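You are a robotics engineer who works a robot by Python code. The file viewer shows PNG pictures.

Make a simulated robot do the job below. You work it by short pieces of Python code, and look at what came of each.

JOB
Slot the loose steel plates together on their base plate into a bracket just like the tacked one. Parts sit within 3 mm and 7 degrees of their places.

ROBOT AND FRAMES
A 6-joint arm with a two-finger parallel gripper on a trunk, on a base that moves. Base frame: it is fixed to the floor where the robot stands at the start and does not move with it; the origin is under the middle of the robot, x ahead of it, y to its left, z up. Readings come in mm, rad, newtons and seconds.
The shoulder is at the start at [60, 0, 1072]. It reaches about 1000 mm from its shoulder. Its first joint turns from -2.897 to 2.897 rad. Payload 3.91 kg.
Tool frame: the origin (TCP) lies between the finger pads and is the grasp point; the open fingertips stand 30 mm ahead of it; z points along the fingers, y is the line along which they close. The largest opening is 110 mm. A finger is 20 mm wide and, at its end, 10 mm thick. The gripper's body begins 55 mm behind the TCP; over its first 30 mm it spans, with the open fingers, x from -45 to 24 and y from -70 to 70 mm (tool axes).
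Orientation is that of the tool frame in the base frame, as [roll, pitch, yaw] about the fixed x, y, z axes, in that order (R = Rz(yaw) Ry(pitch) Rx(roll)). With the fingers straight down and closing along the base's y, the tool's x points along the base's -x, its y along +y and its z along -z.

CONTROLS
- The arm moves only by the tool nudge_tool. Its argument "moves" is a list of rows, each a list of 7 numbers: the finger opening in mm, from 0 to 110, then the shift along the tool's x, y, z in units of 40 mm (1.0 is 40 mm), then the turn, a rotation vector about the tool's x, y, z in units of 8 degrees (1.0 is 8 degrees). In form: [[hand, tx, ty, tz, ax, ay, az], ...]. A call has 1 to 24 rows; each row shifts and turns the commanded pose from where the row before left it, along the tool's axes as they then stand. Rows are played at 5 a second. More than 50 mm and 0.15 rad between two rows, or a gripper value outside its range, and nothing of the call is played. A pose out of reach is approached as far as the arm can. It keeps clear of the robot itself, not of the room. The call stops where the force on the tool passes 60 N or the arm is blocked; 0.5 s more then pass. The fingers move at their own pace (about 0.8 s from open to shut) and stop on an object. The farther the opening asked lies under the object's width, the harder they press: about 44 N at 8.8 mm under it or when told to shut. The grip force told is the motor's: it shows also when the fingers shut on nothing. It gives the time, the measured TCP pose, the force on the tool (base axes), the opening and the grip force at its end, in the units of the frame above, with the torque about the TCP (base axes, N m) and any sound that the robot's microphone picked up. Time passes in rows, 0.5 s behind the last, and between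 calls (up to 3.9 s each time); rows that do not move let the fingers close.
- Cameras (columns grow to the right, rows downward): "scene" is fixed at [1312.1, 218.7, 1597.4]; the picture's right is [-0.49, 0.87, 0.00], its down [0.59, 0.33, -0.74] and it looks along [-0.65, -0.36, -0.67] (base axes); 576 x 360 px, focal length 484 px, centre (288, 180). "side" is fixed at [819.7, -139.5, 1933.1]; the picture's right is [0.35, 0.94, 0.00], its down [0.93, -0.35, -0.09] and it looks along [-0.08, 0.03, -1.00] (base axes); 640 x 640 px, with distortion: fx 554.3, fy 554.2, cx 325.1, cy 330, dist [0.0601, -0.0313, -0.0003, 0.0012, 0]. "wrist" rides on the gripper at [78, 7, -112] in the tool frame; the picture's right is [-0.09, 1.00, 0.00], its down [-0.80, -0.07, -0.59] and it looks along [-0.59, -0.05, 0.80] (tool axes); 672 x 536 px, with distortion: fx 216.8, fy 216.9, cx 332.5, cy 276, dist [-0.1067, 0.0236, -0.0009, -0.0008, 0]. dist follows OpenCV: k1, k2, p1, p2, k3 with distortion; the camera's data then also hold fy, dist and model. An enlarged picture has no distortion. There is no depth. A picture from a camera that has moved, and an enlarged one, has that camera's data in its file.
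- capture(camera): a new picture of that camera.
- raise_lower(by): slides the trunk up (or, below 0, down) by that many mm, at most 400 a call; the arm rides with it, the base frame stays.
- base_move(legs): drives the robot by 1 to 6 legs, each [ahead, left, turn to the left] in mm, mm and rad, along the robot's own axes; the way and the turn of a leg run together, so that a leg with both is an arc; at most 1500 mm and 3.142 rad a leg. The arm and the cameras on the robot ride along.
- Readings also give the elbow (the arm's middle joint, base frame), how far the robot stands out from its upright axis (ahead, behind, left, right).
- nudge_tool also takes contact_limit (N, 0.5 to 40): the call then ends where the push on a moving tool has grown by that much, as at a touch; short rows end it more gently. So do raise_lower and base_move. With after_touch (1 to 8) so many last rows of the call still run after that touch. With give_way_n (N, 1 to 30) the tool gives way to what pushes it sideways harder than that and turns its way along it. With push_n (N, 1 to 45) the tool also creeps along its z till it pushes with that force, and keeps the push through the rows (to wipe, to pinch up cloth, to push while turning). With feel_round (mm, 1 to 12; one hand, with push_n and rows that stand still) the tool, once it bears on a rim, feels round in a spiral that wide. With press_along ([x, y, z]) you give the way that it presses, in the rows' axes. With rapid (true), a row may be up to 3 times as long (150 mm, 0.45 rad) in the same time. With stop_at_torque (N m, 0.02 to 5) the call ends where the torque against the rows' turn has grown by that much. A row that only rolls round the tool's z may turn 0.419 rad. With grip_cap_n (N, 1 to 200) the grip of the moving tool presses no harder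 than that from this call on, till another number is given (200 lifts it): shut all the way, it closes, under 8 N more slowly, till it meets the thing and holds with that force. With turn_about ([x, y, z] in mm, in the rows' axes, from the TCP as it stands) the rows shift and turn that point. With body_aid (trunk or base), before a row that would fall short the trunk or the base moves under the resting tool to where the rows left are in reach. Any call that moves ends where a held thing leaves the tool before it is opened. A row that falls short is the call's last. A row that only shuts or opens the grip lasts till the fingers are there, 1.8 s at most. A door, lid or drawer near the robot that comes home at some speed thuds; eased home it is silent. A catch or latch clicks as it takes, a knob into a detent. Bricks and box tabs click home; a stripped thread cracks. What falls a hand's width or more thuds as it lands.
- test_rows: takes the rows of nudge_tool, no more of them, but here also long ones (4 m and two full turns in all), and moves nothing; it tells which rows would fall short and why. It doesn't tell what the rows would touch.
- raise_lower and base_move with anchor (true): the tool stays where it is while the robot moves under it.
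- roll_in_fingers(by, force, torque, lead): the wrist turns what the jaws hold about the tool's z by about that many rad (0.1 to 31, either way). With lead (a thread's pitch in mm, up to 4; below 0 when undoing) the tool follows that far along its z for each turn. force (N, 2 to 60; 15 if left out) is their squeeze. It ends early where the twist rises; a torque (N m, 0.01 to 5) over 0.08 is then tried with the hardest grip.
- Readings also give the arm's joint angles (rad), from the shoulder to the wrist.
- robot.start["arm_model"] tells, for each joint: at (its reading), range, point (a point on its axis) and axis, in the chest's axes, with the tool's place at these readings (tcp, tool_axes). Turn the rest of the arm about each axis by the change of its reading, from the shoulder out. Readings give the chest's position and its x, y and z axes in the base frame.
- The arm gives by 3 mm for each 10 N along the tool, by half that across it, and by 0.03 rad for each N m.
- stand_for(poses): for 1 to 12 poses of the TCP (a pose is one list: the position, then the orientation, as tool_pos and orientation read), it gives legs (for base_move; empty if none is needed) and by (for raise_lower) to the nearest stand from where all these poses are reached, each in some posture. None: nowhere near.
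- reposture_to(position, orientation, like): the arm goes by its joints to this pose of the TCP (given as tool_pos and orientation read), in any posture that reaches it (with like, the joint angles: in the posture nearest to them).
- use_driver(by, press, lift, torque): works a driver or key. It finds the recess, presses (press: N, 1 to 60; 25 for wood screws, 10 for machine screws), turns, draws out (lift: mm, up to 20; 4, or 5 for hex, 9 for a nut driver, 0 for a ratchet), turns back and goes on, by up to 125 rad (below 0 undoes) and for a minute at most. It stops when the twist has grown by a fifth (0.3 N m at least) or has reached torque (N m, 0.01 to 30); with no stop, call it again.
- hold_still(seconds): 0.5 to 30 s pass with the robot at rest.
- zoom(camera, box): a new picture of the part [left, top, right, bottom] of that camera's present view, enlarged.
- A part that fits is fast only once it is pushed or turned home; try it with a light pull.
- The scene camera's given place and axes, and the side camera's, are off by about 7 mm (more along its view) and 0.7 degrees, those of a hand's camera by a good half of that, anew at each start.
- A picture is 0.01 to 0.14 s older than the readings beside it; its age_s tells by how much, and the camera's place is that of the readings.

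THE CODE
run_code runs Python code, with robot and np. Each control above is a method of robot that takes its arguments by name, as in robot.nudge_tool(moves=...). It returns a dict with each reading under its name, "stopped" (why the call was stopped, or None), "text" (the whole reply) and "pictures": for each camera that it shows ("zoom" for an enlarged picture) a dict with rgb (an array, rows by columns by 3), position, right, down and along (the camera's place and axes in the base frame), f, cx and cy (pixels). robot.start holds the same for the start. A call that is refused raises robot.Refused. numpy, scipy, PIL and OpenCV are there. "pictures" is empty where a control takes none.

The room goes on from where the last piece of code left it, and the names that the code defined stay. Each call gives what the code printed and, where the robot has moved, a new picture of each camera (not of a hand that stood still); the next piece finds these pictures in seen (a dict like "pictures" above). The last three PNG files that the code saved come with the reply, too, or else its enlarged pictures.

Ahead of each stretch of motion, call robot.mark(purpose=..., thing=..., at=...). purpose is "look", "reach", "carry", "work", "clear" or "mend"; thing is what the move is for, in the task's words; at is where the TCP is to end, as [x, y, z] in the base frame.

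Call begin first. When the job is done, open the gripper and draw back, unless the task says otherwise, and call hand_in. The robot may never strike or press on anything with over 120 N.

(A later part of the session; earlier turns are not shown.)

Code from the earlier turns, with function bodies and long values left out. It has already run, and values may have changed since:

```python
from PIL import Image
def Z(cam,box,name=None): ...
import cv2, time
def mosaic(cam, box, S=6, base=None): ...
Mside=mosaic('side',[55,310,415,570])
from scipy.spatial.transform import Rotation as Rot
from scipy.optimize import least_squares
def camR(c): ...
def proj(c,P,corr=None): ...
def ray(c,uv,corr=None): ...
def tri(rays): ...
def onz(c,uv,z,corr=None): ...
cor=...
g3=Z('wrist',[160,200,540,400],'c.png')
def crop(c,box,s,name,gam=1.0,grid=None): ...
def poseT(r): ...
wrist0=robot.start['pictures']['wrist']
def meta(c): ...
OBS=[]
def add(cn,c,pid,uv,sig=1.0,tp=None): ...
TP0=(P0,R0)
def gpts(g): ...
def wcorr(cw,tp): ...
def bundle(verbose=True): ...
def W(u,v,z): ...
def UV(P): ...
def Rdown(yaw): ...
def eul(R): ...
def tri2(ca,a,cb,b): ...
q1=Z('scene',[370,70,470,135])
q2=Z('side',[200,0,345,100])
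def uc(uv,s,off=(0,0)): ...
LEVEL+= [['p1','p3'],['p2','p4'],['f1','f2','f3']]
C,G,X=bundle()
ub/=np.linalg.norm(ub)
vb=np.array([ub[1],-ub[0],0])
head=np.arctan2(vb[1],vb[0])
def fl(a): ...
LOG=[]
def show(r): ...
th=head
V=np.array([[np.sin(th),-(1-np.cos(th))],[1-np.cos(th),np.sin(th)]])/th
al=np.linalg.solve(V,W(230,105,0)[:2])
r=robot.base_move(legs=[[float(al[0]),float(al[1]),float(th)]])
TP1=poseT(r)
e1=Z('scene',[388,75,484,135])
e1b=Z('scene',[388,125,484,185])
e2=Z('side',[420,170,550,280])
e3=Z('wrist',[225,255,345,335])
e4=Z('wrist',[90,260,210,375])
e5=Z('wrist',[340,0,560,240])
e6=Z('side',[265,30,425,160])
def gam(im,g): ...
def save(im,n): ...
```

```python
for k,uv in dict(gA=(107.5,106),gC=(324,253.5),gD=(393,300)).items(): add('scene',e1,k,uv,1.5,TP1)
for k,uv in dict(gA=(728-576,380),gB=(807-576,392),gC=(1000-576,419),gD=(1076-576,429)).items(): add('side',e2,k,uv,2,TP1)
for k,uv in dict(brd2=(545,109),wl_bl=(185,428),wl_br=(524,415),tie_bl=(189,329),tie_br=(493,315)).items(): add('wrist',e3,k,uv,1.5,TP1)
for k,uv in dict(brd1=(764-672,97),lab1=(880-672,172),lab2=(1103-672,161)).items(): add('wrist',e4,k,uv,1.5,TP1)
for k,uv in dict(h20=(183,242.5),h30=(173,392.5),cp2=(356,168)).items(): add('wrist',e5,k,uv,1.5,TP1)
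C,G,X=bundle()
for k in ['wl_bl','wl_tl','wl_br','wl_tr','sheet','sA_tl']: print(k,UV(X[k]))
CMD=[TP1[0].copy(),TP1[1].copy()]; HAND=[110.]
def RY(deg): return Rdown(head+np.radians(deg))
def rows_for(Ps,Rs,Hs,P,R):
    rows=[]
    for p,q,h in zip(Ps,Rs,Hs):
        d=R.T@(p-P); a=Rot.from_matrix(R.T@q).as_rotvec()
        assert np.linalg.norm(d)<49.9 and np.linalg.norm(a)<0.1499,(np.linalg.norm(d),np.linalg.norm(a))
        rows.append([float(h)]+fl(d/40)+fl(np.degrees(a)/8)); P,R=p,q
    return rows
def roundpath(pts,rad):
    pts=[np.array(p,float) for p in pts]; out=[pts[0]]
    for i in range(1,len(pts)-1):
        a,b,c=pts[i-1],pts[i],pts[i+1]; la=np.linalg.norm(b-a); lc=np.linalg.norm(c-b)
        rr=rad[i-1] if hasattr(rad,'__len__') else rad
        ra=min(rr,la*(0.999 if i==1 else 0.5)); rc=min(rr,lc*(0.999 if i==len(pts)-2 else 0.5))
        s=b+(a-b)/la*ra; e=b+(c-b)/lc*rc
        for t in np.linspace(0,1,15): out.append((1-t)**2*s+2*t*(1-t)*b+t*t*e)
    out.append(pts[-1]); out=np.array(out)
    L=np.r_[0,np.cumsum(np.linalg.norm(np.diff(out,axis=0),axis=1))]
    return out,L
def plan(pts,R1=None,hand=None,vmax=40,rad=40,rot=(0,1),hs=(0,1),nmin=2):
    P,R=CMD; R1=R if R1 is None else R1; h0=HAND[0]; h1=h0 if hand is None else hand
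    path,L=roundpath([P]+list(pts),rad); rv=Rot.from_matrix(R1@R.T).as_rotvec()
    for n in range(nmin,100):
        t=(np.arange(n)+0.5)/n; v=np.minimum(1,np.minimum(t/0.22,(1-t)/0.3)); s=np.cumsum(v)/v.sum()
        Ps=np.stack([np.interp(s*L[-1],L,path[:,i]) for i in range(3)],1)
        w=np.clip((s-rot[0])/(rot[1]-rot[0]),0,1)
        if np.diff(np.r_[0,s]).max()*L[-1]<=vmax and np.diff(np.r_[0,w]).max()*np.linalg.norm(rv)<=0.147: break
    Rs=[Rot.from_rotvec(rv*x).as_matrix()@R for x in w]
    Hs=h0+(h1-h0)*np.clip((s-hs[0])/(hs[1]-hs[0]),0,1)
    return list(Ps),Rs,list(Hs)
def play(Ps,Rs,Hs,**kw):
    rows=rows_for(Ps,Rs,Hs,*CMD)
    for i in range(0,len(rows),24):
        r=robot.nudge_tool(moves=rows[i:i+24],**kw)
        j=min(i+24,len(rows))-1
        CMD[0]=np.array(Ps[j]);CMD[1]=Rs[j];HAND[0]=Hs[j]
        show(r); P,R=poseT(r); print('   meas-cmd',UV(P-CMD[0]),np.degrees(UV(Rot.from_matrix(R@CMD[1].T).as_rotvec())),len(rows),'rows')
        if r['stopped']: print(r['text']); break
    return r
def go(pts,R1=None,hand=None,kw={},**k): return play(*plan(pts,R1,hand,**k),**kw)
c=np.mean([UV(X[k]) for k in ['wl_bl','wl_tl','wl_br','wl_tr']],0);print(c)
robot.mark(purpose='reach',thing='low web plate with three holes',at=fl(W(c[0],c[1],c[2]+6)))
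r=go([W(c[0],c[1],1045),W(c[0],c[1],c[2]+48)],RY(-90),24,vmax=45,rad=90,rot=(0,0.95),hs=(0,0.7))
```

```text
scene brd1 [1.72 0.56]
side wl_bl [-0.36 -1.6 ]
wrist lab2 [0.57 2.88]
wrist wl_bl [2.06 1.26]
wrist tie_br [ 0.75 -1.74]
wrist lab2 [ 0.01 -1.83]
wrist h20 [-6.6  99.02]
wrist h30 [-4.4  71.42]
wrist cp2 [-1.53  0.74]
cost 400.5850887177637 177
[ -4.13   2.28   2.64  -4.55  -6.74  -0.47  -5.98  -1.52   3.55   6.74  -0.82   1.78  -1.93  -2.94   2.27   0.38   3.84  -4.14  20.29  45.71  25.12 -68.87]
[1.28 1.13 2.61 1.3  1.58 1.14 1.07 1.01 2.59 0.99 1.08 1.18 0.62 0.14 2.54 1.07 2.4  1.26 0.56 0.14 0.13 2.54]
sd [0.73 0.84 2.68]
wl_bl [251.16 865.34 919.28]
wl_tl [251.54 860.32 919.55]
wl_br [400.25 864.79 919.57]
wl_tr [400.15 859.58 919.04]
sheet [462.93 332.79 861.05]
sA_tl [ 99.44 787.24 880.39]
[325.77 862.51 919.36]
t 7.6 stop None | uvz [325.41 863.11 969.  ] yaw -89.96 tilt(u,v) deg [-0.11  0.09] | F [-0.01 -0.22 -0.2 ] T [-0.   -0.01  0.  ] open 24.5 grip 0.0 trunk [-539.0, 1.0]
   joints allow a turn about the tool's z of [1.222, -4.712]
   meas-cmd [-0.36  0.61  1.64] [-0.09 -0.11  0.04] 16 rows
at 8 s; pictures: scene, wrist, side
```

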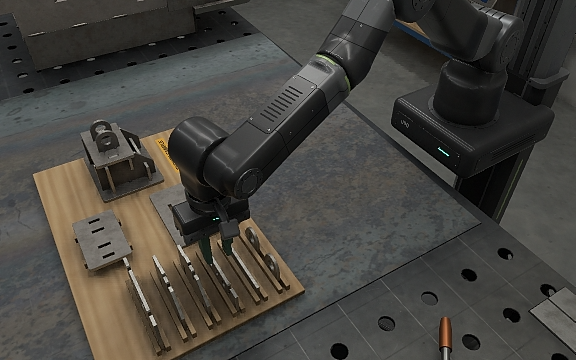

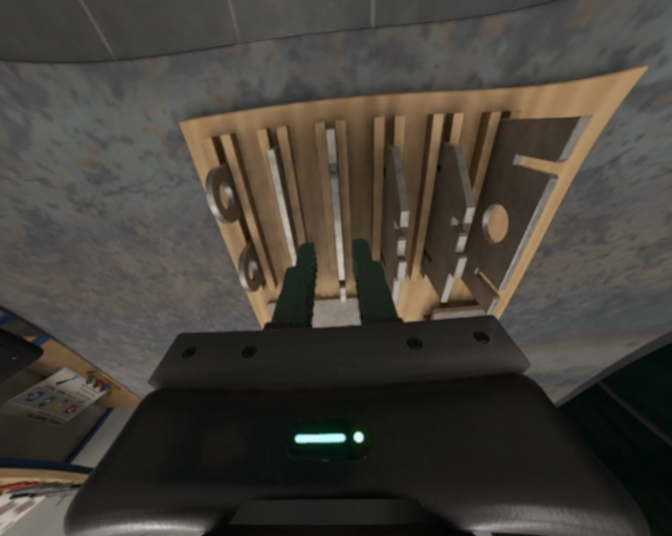

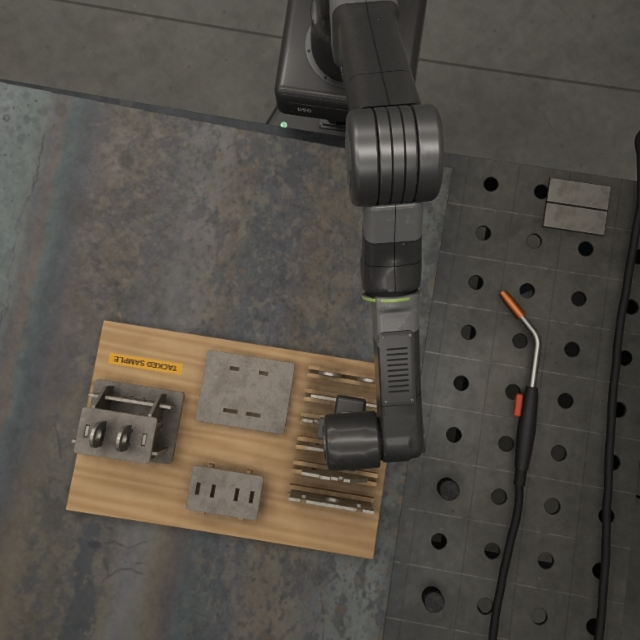

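```python
OBS=[o for o in OBS if not(o[0]=='wrist' and o[4] is TP1 and o[3] in('h20','h30'))]
for k,uv in dict(h10=(183,242.5),h20=(173,392.5),h30=(166,501),h11=(321.5,231)).items(): add('wrist',e5,k,uv,1.5,TP1)
TP2=poseT(r)
h1=Z('scene',[165,208,261,268]);h2=Z('wrist',[170,100,420,320]);h3=Z('wrist',[370,50,660,330])
crop(h1,[0,0,576,360],2,'a.png',0.55);crop(h2,[0,0,672,536],2,'b.png',0.7);crop(h3,[0,0,672,536],2,'c.png',0.7)
```

```text
at 8 s; pictures: a.png, b.png, c.png
```

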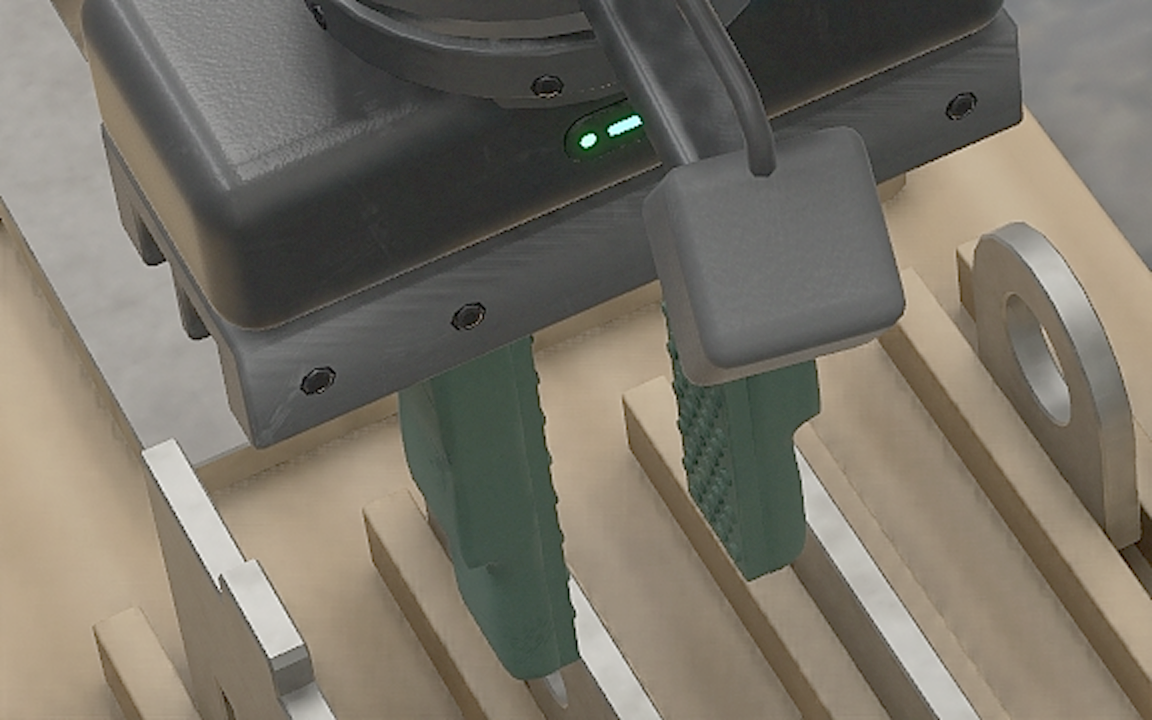

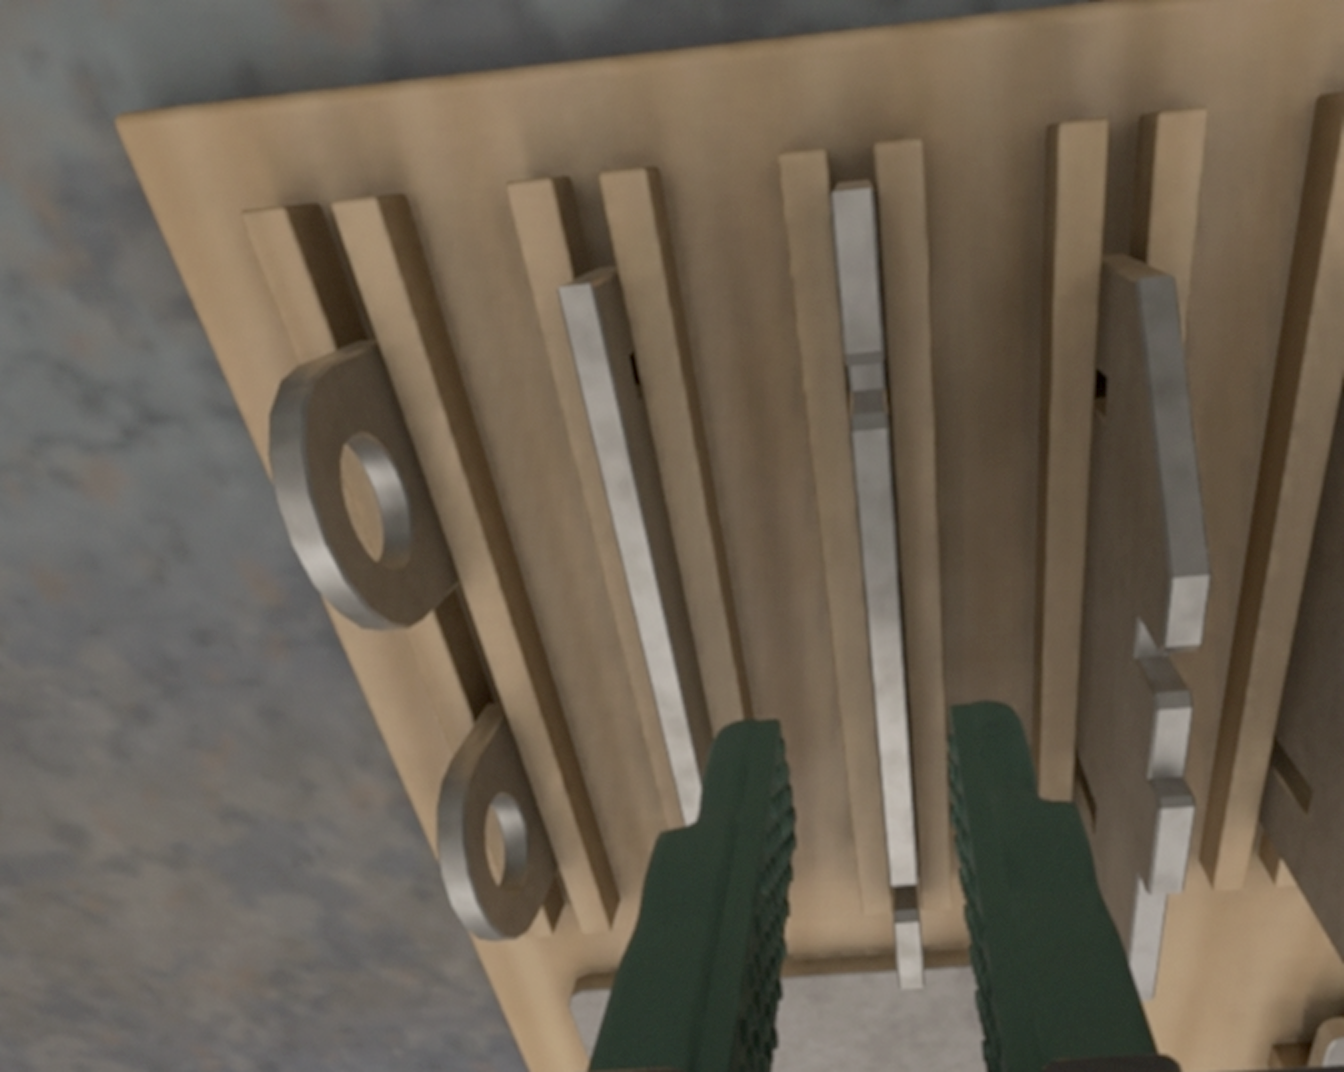

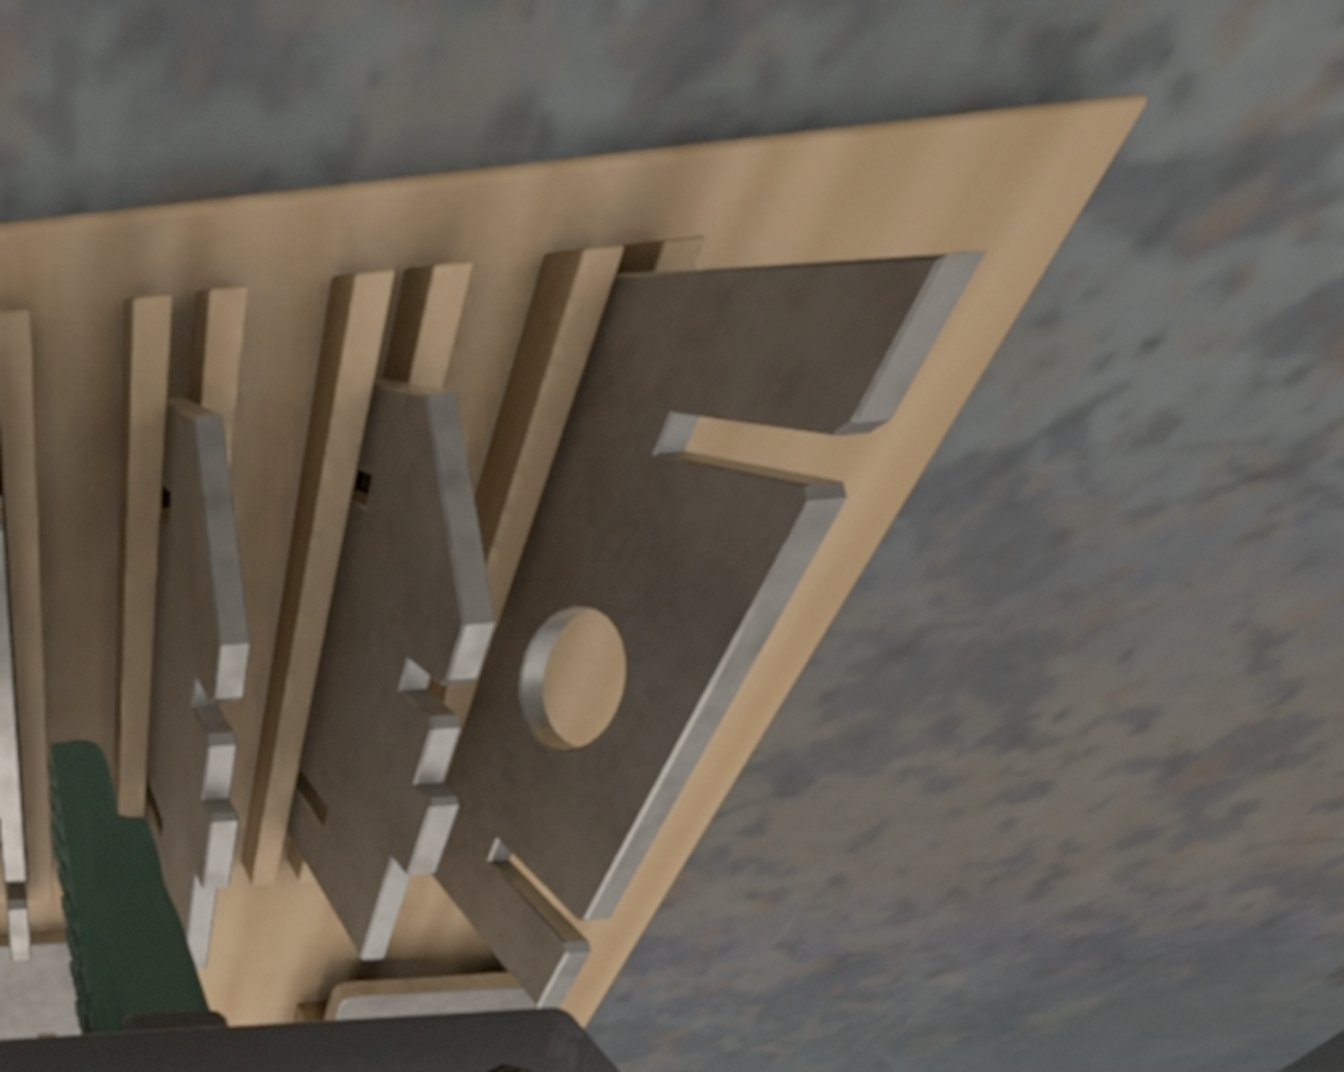

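```python
def addz(cn,c,d,s=2,sig=1.0,tp=None,off=(0,0)):
    for k,uv in d.items(): add(cn,c,k,uc(uv,s,off),sig,tp)
addz('scene',h1,{'gH':(318,381),'gG':(468.5,316.5),'gE':(961,105.5),'gt++24.2':(578,660),'gt+-24.2':(749,581)},tp=TP2)
addz('wrist',h2,{'gt+-24.2':(778,720),'gt++24.2':(951,705),'brd2':(115,119),'tie_tr':(560,287),'tie_br':(592,284),'wl_tr':(833,191),'wl_br':(872,188),'wl_tl':(901,989),'wl_bl':(923,988),'c1_tr':(1173,576),'c1_br':(1207,574)},tp=TP2)
addz('wrist',h3,{'brd4':(1146,97),'wt_tr':(945,255),'wt_br':(984,252),'c2_tr':(464,625),'c2_br':(493,623),'c1_tr':(220,645),'c1_br':(248,643),'c2_tl':(362,959),'c2_bl':(382,958)},tp=TP2)
add('side',Mside,'brd4',(1904,1481))
addz('wrist',g3,{'gt+-110':(175,180),'gt--110':(186,212),'gt++110':(434,159),'gt-+110':(429,196)},s=1,sig=1.5,tp=TP0)
addz('wrist',e3,{'gt+-110':(169,7),'gt--110':(213,128)},s=1,sig=3,tp=TP1)
TPS=[TP0,TP1,TP2];STAND=[0,1,1]
LEVEL[0].append('brd4')
LEVEL+=[[k for k in cor if k.startswith(p)] for p in('tie','wl','wt')]+[[k for k in cor if k[:2] in('c1','c2')]]
from scipy.sparse import lil_matrix
def gp(pid,g):
    xs,y1,y2,zs,xt,dy=g
    if pid.startswith('gt'):
        sx=1 if pid[2]=='+' else -1; sy=1 if pid[3]=='+' else -1
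        return np.array([sx*xt,sy*(float(pid[4:])/2+dy),30.])
    return np.array(gpts(g[:4])[pid])
SC=np.array([1,1,1,1e-3,1e-3,1e-3])
def bundle(ref):
    ids=sorted({o[3] for o in OBS if not o[3].startswith('g')})
    X0=[X[k] if k in X else tri([ray(o[1],o[2]) for o in OBS if o[3]==k])[0] for k in ids]
    nT=len(TPS); nS=max(STAND)+1; o1=24; o2=o1+6*nT; o3=o2+3*nS
    x0=np.r_[np.zeros(18),[21,45.7,25.1,-69,9,0],np.zeros(6*nT+3*nS),np.ravel(X0)]
    ix={k:i for i,k in enumerate(ids)}
    ti=[None if o[4] is None else [i for i,t in enumerate(TPS) if t is o[4]][0] for o in OBS]
    Rc=[camR(o[1]) for o in OBS]
    def res(x,show=False):
        Cc=dict(side=x[0:6]*SC,scene=x[6:12]*SC,wrist=x[12:18]*SC);g=x[18:24];XX=x[o3:].reshape(-1,3)
        RC={k:Rot.from_rotvec(v[3:]).as_matrix() for k,v in Cc.items()}
        T=[]
        for i,t in enumerate(TPS):
            d=x[o1+6*i:o1+6*i+6]*SC; s=x[o2+3*STAND[i]:o2+3*STAND[i]+3]; Rs=Rot.from_rotvec([0,0,s[2]*1e-3]).as_matrix(); c0=np.array([200,150,0.])
            T.append((c0+Rs@(t[0]+d[:3]-c0)+[s[0],s[1],0],Rs@Rot.from_rotvec(d[3:]).as_matrix()@t[1]))
        r=[]
        for (cn,c,uv,pid,tp,sig),i,R in zip(OBS,ti,Rc):
            P=T[i][0]+T[i][1]@gp(pid,g) if pid.startswith('g') else XX[ix[pid]]
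            if cn=='wrist':
                Pt=T[i][1].T@(P-T[i][0]); Q=WR@RC[cn].T@(Pt-WP-Cc[cn][:3])
            else: Q=R@RC[cn].T@(P-c['position']-Cc[cn][:3])
            e=(c['f']*Q[:2]/Q[2]+[c['cx'],c['cy']]-uv)/sig; r+=list(e)
            if show and np.abs(e).max()>1.8: print(cn,pid,i,e)
        for L in LEVEL:
            z=np.array([XX[ix[k],2] for k in L]); r+=list((z-z.mean())/0.2)
        r+=list(x[0:3]/5)+list(x[3:6]/8)+list(x[6:9]/5)+list(x[9:12]/8)+list(x[12:15]/3)+list(x[15:18]/5)
        r+=list((x[o1:o2].reshape(-1,6)/[.6,.6,.6,2.5,2.5,2.5]).ravel())
        for j in range(nS): r+=list(x[o2+3*j:o2+3*j+3]/(0.01 if j==ref else 4))
        return np.array(r) if not show else (Cc,g,{k:XX[ix[k]] for k in ids},T)
    s=least_squares(res,x0,loss='soft_l1',f_scale=2,max_nfev=25)
    sd=np.sqrt(np.diag(np.linalg.inv(s.jac.T@s.jac)))
    out=res(s.x,True)
    print('cost',s.cost,len(s.fun)-len(s.x)); print(s.x[:24]); print(sd[:24]); print(s.x[o1:o2].reshape(-1,6)); print(s.x[o2:o3],sd[o2:o3])
    return out
for c,tp in((wrist0,TP0),(g3,TP0),(e3,TP1),(e5,TP1),(h2,TP2),(h3,TP2)):
    print(tp[1].T@(c['position']-tp[0]),np.round(camR(c)@tp[1],4).ravel().tolist())
WP=np.mean([tp[1].T@(c['position']-tp[0]) for c,tp in((g3,TP0),(e3,TP1),(h2,TP2))],0)
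WR=Rot.from_matrix([camR(c)@tp[1] for c,tp in((g3,TP0),(e3,TP1),(h2,TP2))]).mean().as_matrix()
t=time.time();C,G,X,TT=bundle(1);print(time.time()-t)
for k in ['wl_bl','wl_tl','wl_br','wl_tr']: print(k,UV(X[k]),TT[2][1].T@(X[k]-TT[2][0]))
```

```text
[  77.      8.62 -109.71] [-0.0903, 0.9959, 0.0027, -0.8008, -0.071, -0.5947, -0.5921, -0.0558, 0.8039]
[  77.      8.62 -109.71] [-0.0903, 0.9959, 0.0027, -0.8008, -0.071, -0.5947, -0.5921, -0.0558, 0.8039]
[  76.83    8.85 -112.84] [-0.0881, 0.9961, 0.0026, -0.8008, -0.0693, -0.5949, -0.5924, -0.0545, 0.8038]
[  76.83    8.85 -112.84] [-0.0881, 0.9961, 0.0026, -0.8008, -0.0693, -0.5949, -0.5924, -0.0545, 0.8038]
[  80.13    6.85 -111.45] [-0.0914, 0.9958, -0.0, -0.8018, -0.0736, -0.593, -0.5905, -0.0542, 0.8052]
[  80.13    6.85 -111.45] [-0.0914, 0.9958, -0.0, -0.8018, -0.0736, -0.593, -0.5905, -0.0542, 0.8052]
wrist lab2 0 [1.91 1.12]
scene lab1 None [-1.84  0.94]
wrist brd2 1 [-1.83  0.69]
wrist wl_bl 1 [2.8  1.74]
wrist gt--110 1 [-0.61 -1.88]
cost 67.07878896829578 261
[ -0.49  -0.45  -2.07  -3.11  -4.95  -3.06  -3.3   -5.51  -0.31   8.21  -0.71  -1.33   0.74  -2.59   8.11  -2.2   -6.49  -3.24  23.61  45.69  25.13 -65.15
   9.22   1.3 ]
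[1.51 1.32 2.19 1.28 1.49 2.   1.63 1.39 1.54 0.9  1.15 2.01 0.41 0.17 0.55 1.15 2.09 1.69 0.39 0.16 0.13 0.5  0.23 0.16]
[[ 0.01 -0.02 -0.01 -1.36 -2.78  0.62]
 [ 0.49 -0.23  0.28 -2.39 -3.07  0.64]
 [-1.93  0.97  1.28  0.22  1.23  0.9 ]]
[ 0.09 -1.14  1.29 -0.    0.    0.  ] [1.2  1.33 2.49 0.01 0.01 0.01]
8.270021438598633
wl_bl [250.8  867.37 915.52] [-74.38   6.26  54.95]
wl_tl [251.11 862.35 915.57] [-74.06   1.25  54.89]
wl_br [399.71 867.33 915.58] [74.53  6.47 54.52]
wl_tr [399.77 862.13 915.52] [74.6   1.27 54.58]
at 8 s; pictures: none, as the robot has not moved
```

```python
import inspect
PS=[1.5,1.5,1.5,4,4,4]
def bundle(ref):
    ids=sorted({o[3] for o in OBS if not o[3].startswith('g')})
    X0=[X[k] if k in X else tri([ray(o[1],o[2]) for o in OBS if o[3]==k])[0] for k in ids]
    nT=len(TPS); nS=max(STAND)+1; o1=24; o2=o1+6*nT; o3=o2+3*nS
    x0=np.r_[np.zeros(18),[23,45.7,25.1,-65,9,1],np.zeros(6*nT+3*nS),np.ravel(X0)]
    ix={k:i for i,k in enumerate(ids)}
    ti=[None if o[4] is None else [i for i,t in enumerate(TPS) if t is o[4]][0] for o in OBS]
    Rc=[camR(o[1]) for o in OBS]
    def res(x,show=False):
        Cc=dict(side=x[0:6]*SC,scene=x[6:12]*SC,wrist=x[12:18]*SC);g=x[18:24];XX=x[o3:].reshape(-1,3)
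        RC={k:Rot.from_rotvec(v[3:]).as_matrix() for k,v in Cc.items()}
        T=[]
        for i,t in enumerate(TPS):
            d=x[o1+6*i:o1+6*i+6]*SC; s=x[o2+3*STAND[i]:o2+3*STAND[i]+3]; Rs=Rot.from_rotvec([0,0,s[2]*1e-3]).as_matrix(); c0=np.array([200,150,0.])
            T.append((c0+Rs@(t[0]+d[:3]-c0)+[s[0],s[1],0],Rs@Rot.from_rotvec(d[3:]).as_matrix()@t[1]))
        r=[]
        for (cn,c,uv,pid,tp,sig),i,R in zip(OBS,ti,Rc):
            P=T[i][0]+T[i][1]@gp(pid,g) if pid.startswith('g') else XX[ix[pid]]
            if cn=='wrist':
                Pt=T[i][1].T@(P-T[i][0]); Q=WR@RC[cn].T@(Pt-WP-Cc[cn][:3])
            else: Q=R@RC[cn].T@(P-c['position']-Cc[cn][:3])
            e=(c['f']*Q[:2]/Q[2]+[c['cx'],c['cy']]-uv)/sig; r+=list(e)
            if show and np.abs(e).max()>1.8: print(cn,pid,i,e)
        for L in LEVEL:
            z=np.array([XX[ix[k],2] for k in L]); r+=list((z-z.mean())/0.2)
        r+=list(x[0:3]/5)+list(x[3:6]/8)+list(x[6:9]/5)+list(x[9:12]/8)+list(x[12:15]/4)+list(x[15:18]/5)
        r+=list((x[o1:o2].reshape(-1,6)/PS).ravel())
        for j in range(nS): r+=list(x[o2+3*j:o2+3*j+3]/(0.01 if j==ref else 4))
        return np.array(r) if not show else (Cc,g,{k:XX[ix[k]] for k in ids},T)
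    s=least_squares(res,x0,loss='soft_l1',f_scale=2,max_nfev=25)
    sd=np.sqrt(np.diag(np.linalg.inv(s.jac.T@s.jac)))
    out=res(s.x,True)
    print('cost',s.cost,len(s.fun)-len(s.x)); print(s.x[:24]); print(sd[:24]); print(s.x[o2:o3],sd[o2:o3])
    for t,t0 in zip(out[3],TPS): print('vis-read',UV(t[0]-t0[0]),np.degrees(UV(Rot.from_matrix(t[1]@t0[1].T).as_rotvec())))
    return out
C,G,X,TT=bundle(1)
for c,t in zip((g3,e3,h2),TT): print(t[1].T@(c['position']-t[0]))
for k in ['wl_bl','wl_tl','wl_br','wl_tr']: print(k,UV(X[k]),TT[2][1].T@(X[k]-TT[2][0]))
for k in X:
    if k[:2] in('sA','sB','lA','lB','br','sh'): print(k,UV(X[k]))
print(UV(CMD[0]),UV(TT[2][0]))
```

```text
scene lab1 None [-1.83  0.77]
wrist wl_bl 1 [2.53 2.1 ]
cost 52.43716206946237 261
[ -0.8   -1.53   2.92  -3.4   -5.59  -3.12   0.47  -4.03   2.51   8.41  -1.55  -1.22   0.28  -2.46   8.3   -1.43  -3.82  -2.56  22.81  46.06  25.33 -64.48
   9.38   1.29]
[1.82 1.6  2.76 1.36 1.64 2.41 1.98 1.79 1.93 0.97 1.28 2.41 0.46 0.19 0.6  1.28 2.51 1.73 0.42 0.18 0.14 0.53 0.22 0.16]
[-1.45  0.47  0.89  0.    0.    0.  ] [2.02 2.07 3.02 0.01 0.01 0.01]
vis-read [-0.19 -1.87 -0.57] [-0.14  0.02  0.09]
vis-read [0.46 0.51 0.42] [-0.15 -0.02  0.06]
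vis-read [ 0.01 -0.5  -0.34] [ 0.   -0.14  0.09]
[  75.02    7.88 -110.46]
[  77.05    8.44 -112.62]
[  79.83    7.47 -111.98]
wl_bl [249.52 869.03 912.2 ] [-75.66   6.16  56.82]
wl_tl [249.83 863.98 912.25] [-75.34   1.11  56.76]
wl_br [399.64 868.98 912.26] [74.45  6.46 56.08]
wl_tr [399.71 863.75 912.22] [74.53  1.23 56.11]
brd1 [-160.    741.69  863.91]
brd2 [418.89 741.74 863.87]
brd3 [-160.39 1100.73  863.88]
brd4 [ 419.02 1100.95  863.89]
lA_bl [ 97.54 877.64 872.6 ]
lA_br [124.97 877.8  872.67]
lA_tl [ 97.47 870.1  872.6 ]
lA_tr [124.89 870.12 872.7 ]
lB_bl [141.64 877.75 872.58]
lB_br [168.98 877.82 872.68]
lB_tl [141.57 870.11 872.6 ]
lB_tr [168.93 870.23 872.69]
sA_bl [ 96.51 797.47 872.61]
sA_br [113.92 797.7  872.62]
sA_tl [ 96.87 789.92 872.61]
sA_tr [113.83 790.08 872.63]
sB_bl [152.68 797.54 872.66]
sB_br [170.02 797.82 872.68]
sB_tl [152.68 789.85 872.65]
sB_tr [170.04 790.17 872.67]
sheet [464.35 332.4  852.92]
[325.77 862.51 967.36] [325.42 862.61 968.66]
at 8 s; pictures: none, as the robot has not moved
```

```python
def D(du=0,dv=0,dz=0): return CMD[0]+W(du,dv,dz)
Ps,Rs,Hs=plan([D(-0.5,3.75,-15),D(-0.5,3.75,-51)],hand=20,vmax=14,rad=10)
Ps+=[Ps[-1]]*2;Rs+=[Rs[-1]]*2;Hs+=[0,0]
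r=play(Ps,Rs,Hs);TP3=poseT(r)
i1=Z('scene',[170,228,266,288]);i2=Z('wrist',[240,60,430,320]);i3=Z('scene',[180,260,276,320])
crop(i1,[0,0,576,360],2,'a.png',0.55);crop(i2,[0,0,672,536],2,'b.png',0.7)
```

```text
t 9.8 stop None | uvz [325.65 865.97 918.5 ] yaw -89.96 tilt(u,v) deg [-0.11  0.09] | F [0.33 1.19 0.9 ] T [-0.03  0.01  0.01] open 5.9 grip 43.6 trunk [-539.0, 1.0]
   mean force [1.27, -0.28, 0.95]
   joints allow a turn about the tool's z of [1.222, -4.712]
   meas-cmd [ 0.37 -0.29  2.14] [-0.09 -0.11  0.04] 7 rows
at 10 s; pictures: scene, wrist, side, a.png, b.png
```

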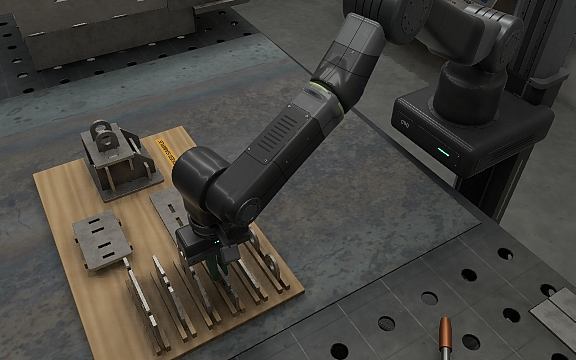

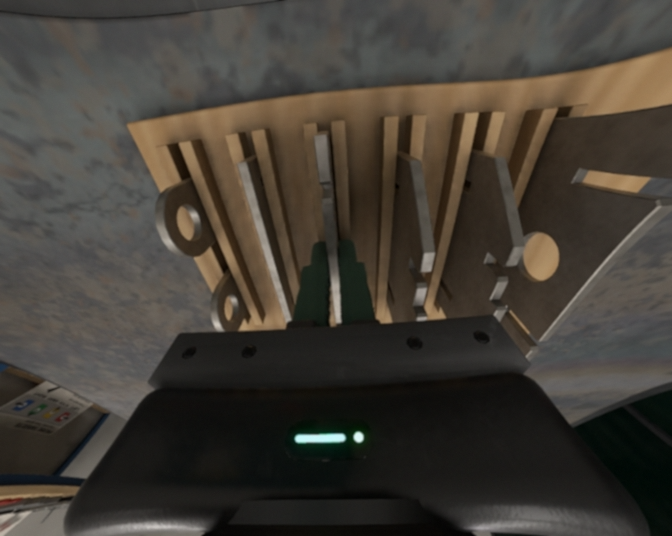

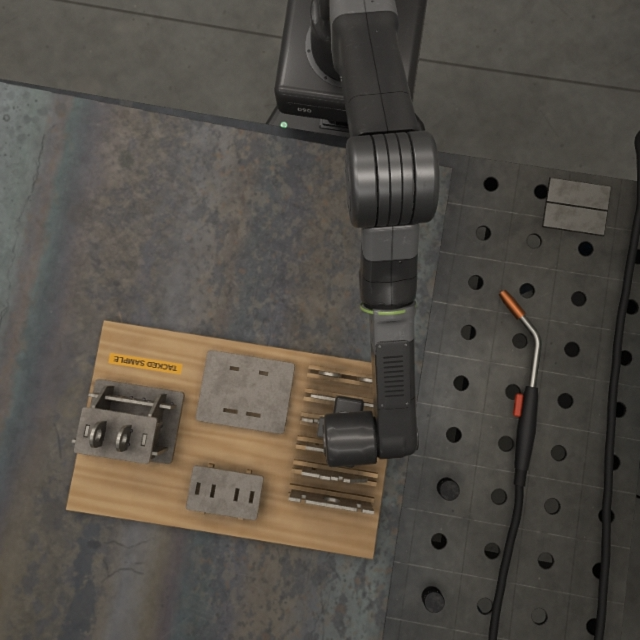

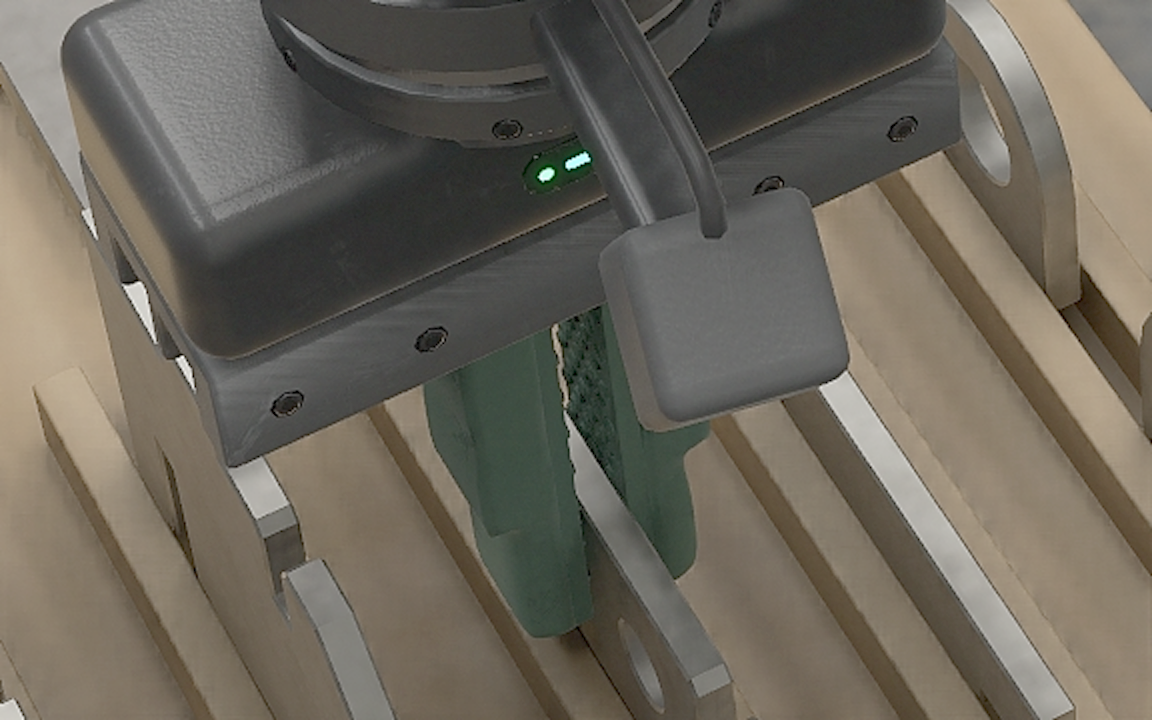

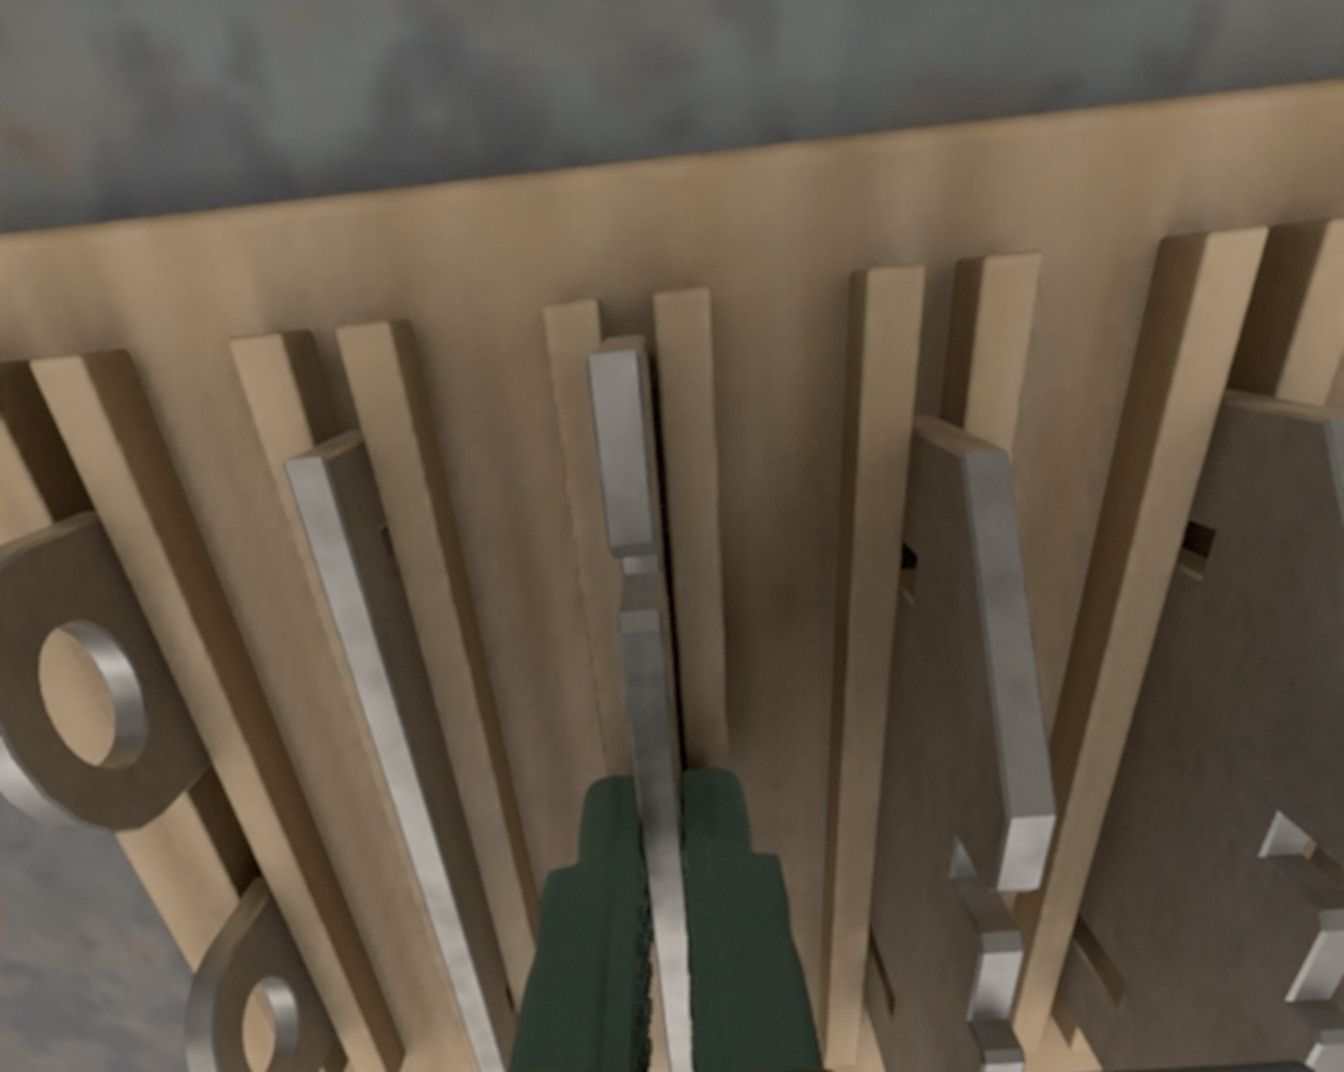

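```python
addz('scene',i1,{'gH':(287,404.5),'gG':(431,340),'gE':(903,128.5)},tp=TP3)
addz('wrist',i2,{'tie_tr':(285,462),'tie_br':(323,458),'c1_tr':(1011,817),'c1_br':(1055,815),'gt+-6':(634,777),'gt++6':(684,772)},tp=TP3)
TPS.append(TP3);STAND.append(1)
C,G,X,TT=bundle(1)
wl=np.mean([UV(X[k]) for k in ['wl_bl','wl_tl','wl_br','wl_tr']],0)
sN=np.mean([UV(X[k]) for k in X if k[:2] in('sA','sB')],0); sF=np.mean([UV(X[k]) for k in X if k[:2] in('lA','lB')],0)
print(wl,sN,sF,UV(X['brd2']),UV(TT[3][0]))
d=sN-wl; d[1]=sN[1]-UV(TT[3][0])[1]
CMDg=CMD[0].copy()
robot.mark(purpose='carry',thing='low web plate into the near slots of the base plate',at=fl(D(d[0],d[1],2)))
r=go([D(0,0,62),D(d[0],d[1],62),D(d[0],d[1],15)],vmax=30,rad=[30,35]);TP4=poseT(r)
j1=Z('scene',[150,175,246,235]);j2=Z('wrist',[230,60,450,330]);j3=Z('scene',[130,125,226,185])
crop(j1,[0,0,576,360],2,'a.png',0.6);crop(j2,[0,0,672,536],2,'b.png',0.7);crop(j3,[0,0,576,360],2,'c.png',0.6)
```

```text
scene lab1 None [-1.82  0.75]
wrist wl_bl 1 [2.56 2.04]
wrist gt+-6 3 [ 2.17 -0.72]
cost 55.92844741409458 279
[ -0.9   -1.49   3.05  -3.42  -5.95  -3.2    0.32  -4.17   2.9    8.3   -1.82  -1.3    0.39  -2.48   8.26  -1.93  -4.19  -2.72  22.9   46.06  25.32 -64.55
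   9.35   1.32]
[1.74 1.49 2.63 1.33 1.58 2.2  1.75 1.62 1.87 0.95 1.23 2.2  0.44 0.18 0.57 1.24 2.37 1.66 0.4  0.17 0.13 0.51 0.22 0.14]
[-1.19  0.34  0.83  0.    0.    0.  ] [1.97 2.02 2.99 0.01 0.01 0.01]
vis-read [-0.18 -1.52 -0.28] [-0.18  0.    0.09]
vis-read [0.46 0.68 0.76] [-0.18 -0.04  0.05]
vis-read [ 0.02 -0.38  0.19] [ 0.02 -0.12  0.08]
vis-read [ 0.01 -0.3  -1.26] [ 0.05 -0.03  0.04]
[324.79 866.62 912.93] [133.55 794.04 873.34] [133.47 874.12 873.35] [418.97 742.02 864.57] [325.66 865.67 917.24]
t 11.6 stop stopped in row 8: the held thing left the tool; the commanded pose is now the measured one | uvz [213.34 827.22 980.2 ] yaw -89.96 tilt(u,v) deg [-0.06 -0.03] | F [-0.26  0.15 -0.5 ] T [-0.04  0.01 -0.01] open 0.0 grip 34.0 trunk [-539.0, 1.0]
   joints allow a turn about the tool's z of [1.222, -4.538]
   stopped in row 8 the held thing left the tool; the commanded pose is now the measured one
   meas-cmd [79.3  32.6  48.84] [ 0.03 -0.06  0.04] 13 rows
time: 11.6
tool_pos: [825.1, -221.4, 980.2]
orientation: [-3.141, 0.001, 1.057]
contact_force: [0.0, -0.3, -0.5]
ft_torque: [-0.01, -0.04, -0.01]
opening: 0.0
grasp_force: 34.0
joint angles: [-0.065, 1.045, 0.0, 0.96, 0.0, 1.134, 1.648]
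elbow: [572.3, -29.6, 1385.3]
joints allow a turn about the tool's z of: [1.222, -4.538]
trunk travel left (down, up): [-539.0, 1.0]
robot x, y, heading: [207.7, 147.4, -0.503]
stands out: [774.0, 280.0, 280.0, 280.0]
chest position: [208.7, 142.5, 1123.6]
chest axes: [[0.8761, -0.4821, -0.0018], [0.4821, 0.8761, 0.0003], [0.0014, -0.0012, 1.0]]
stopped in row 8: the held thing left the tool; the commanded pose is now the measured one
at 12 s; pictures: scene, wrist, side, a.png, b.png, c.png
```

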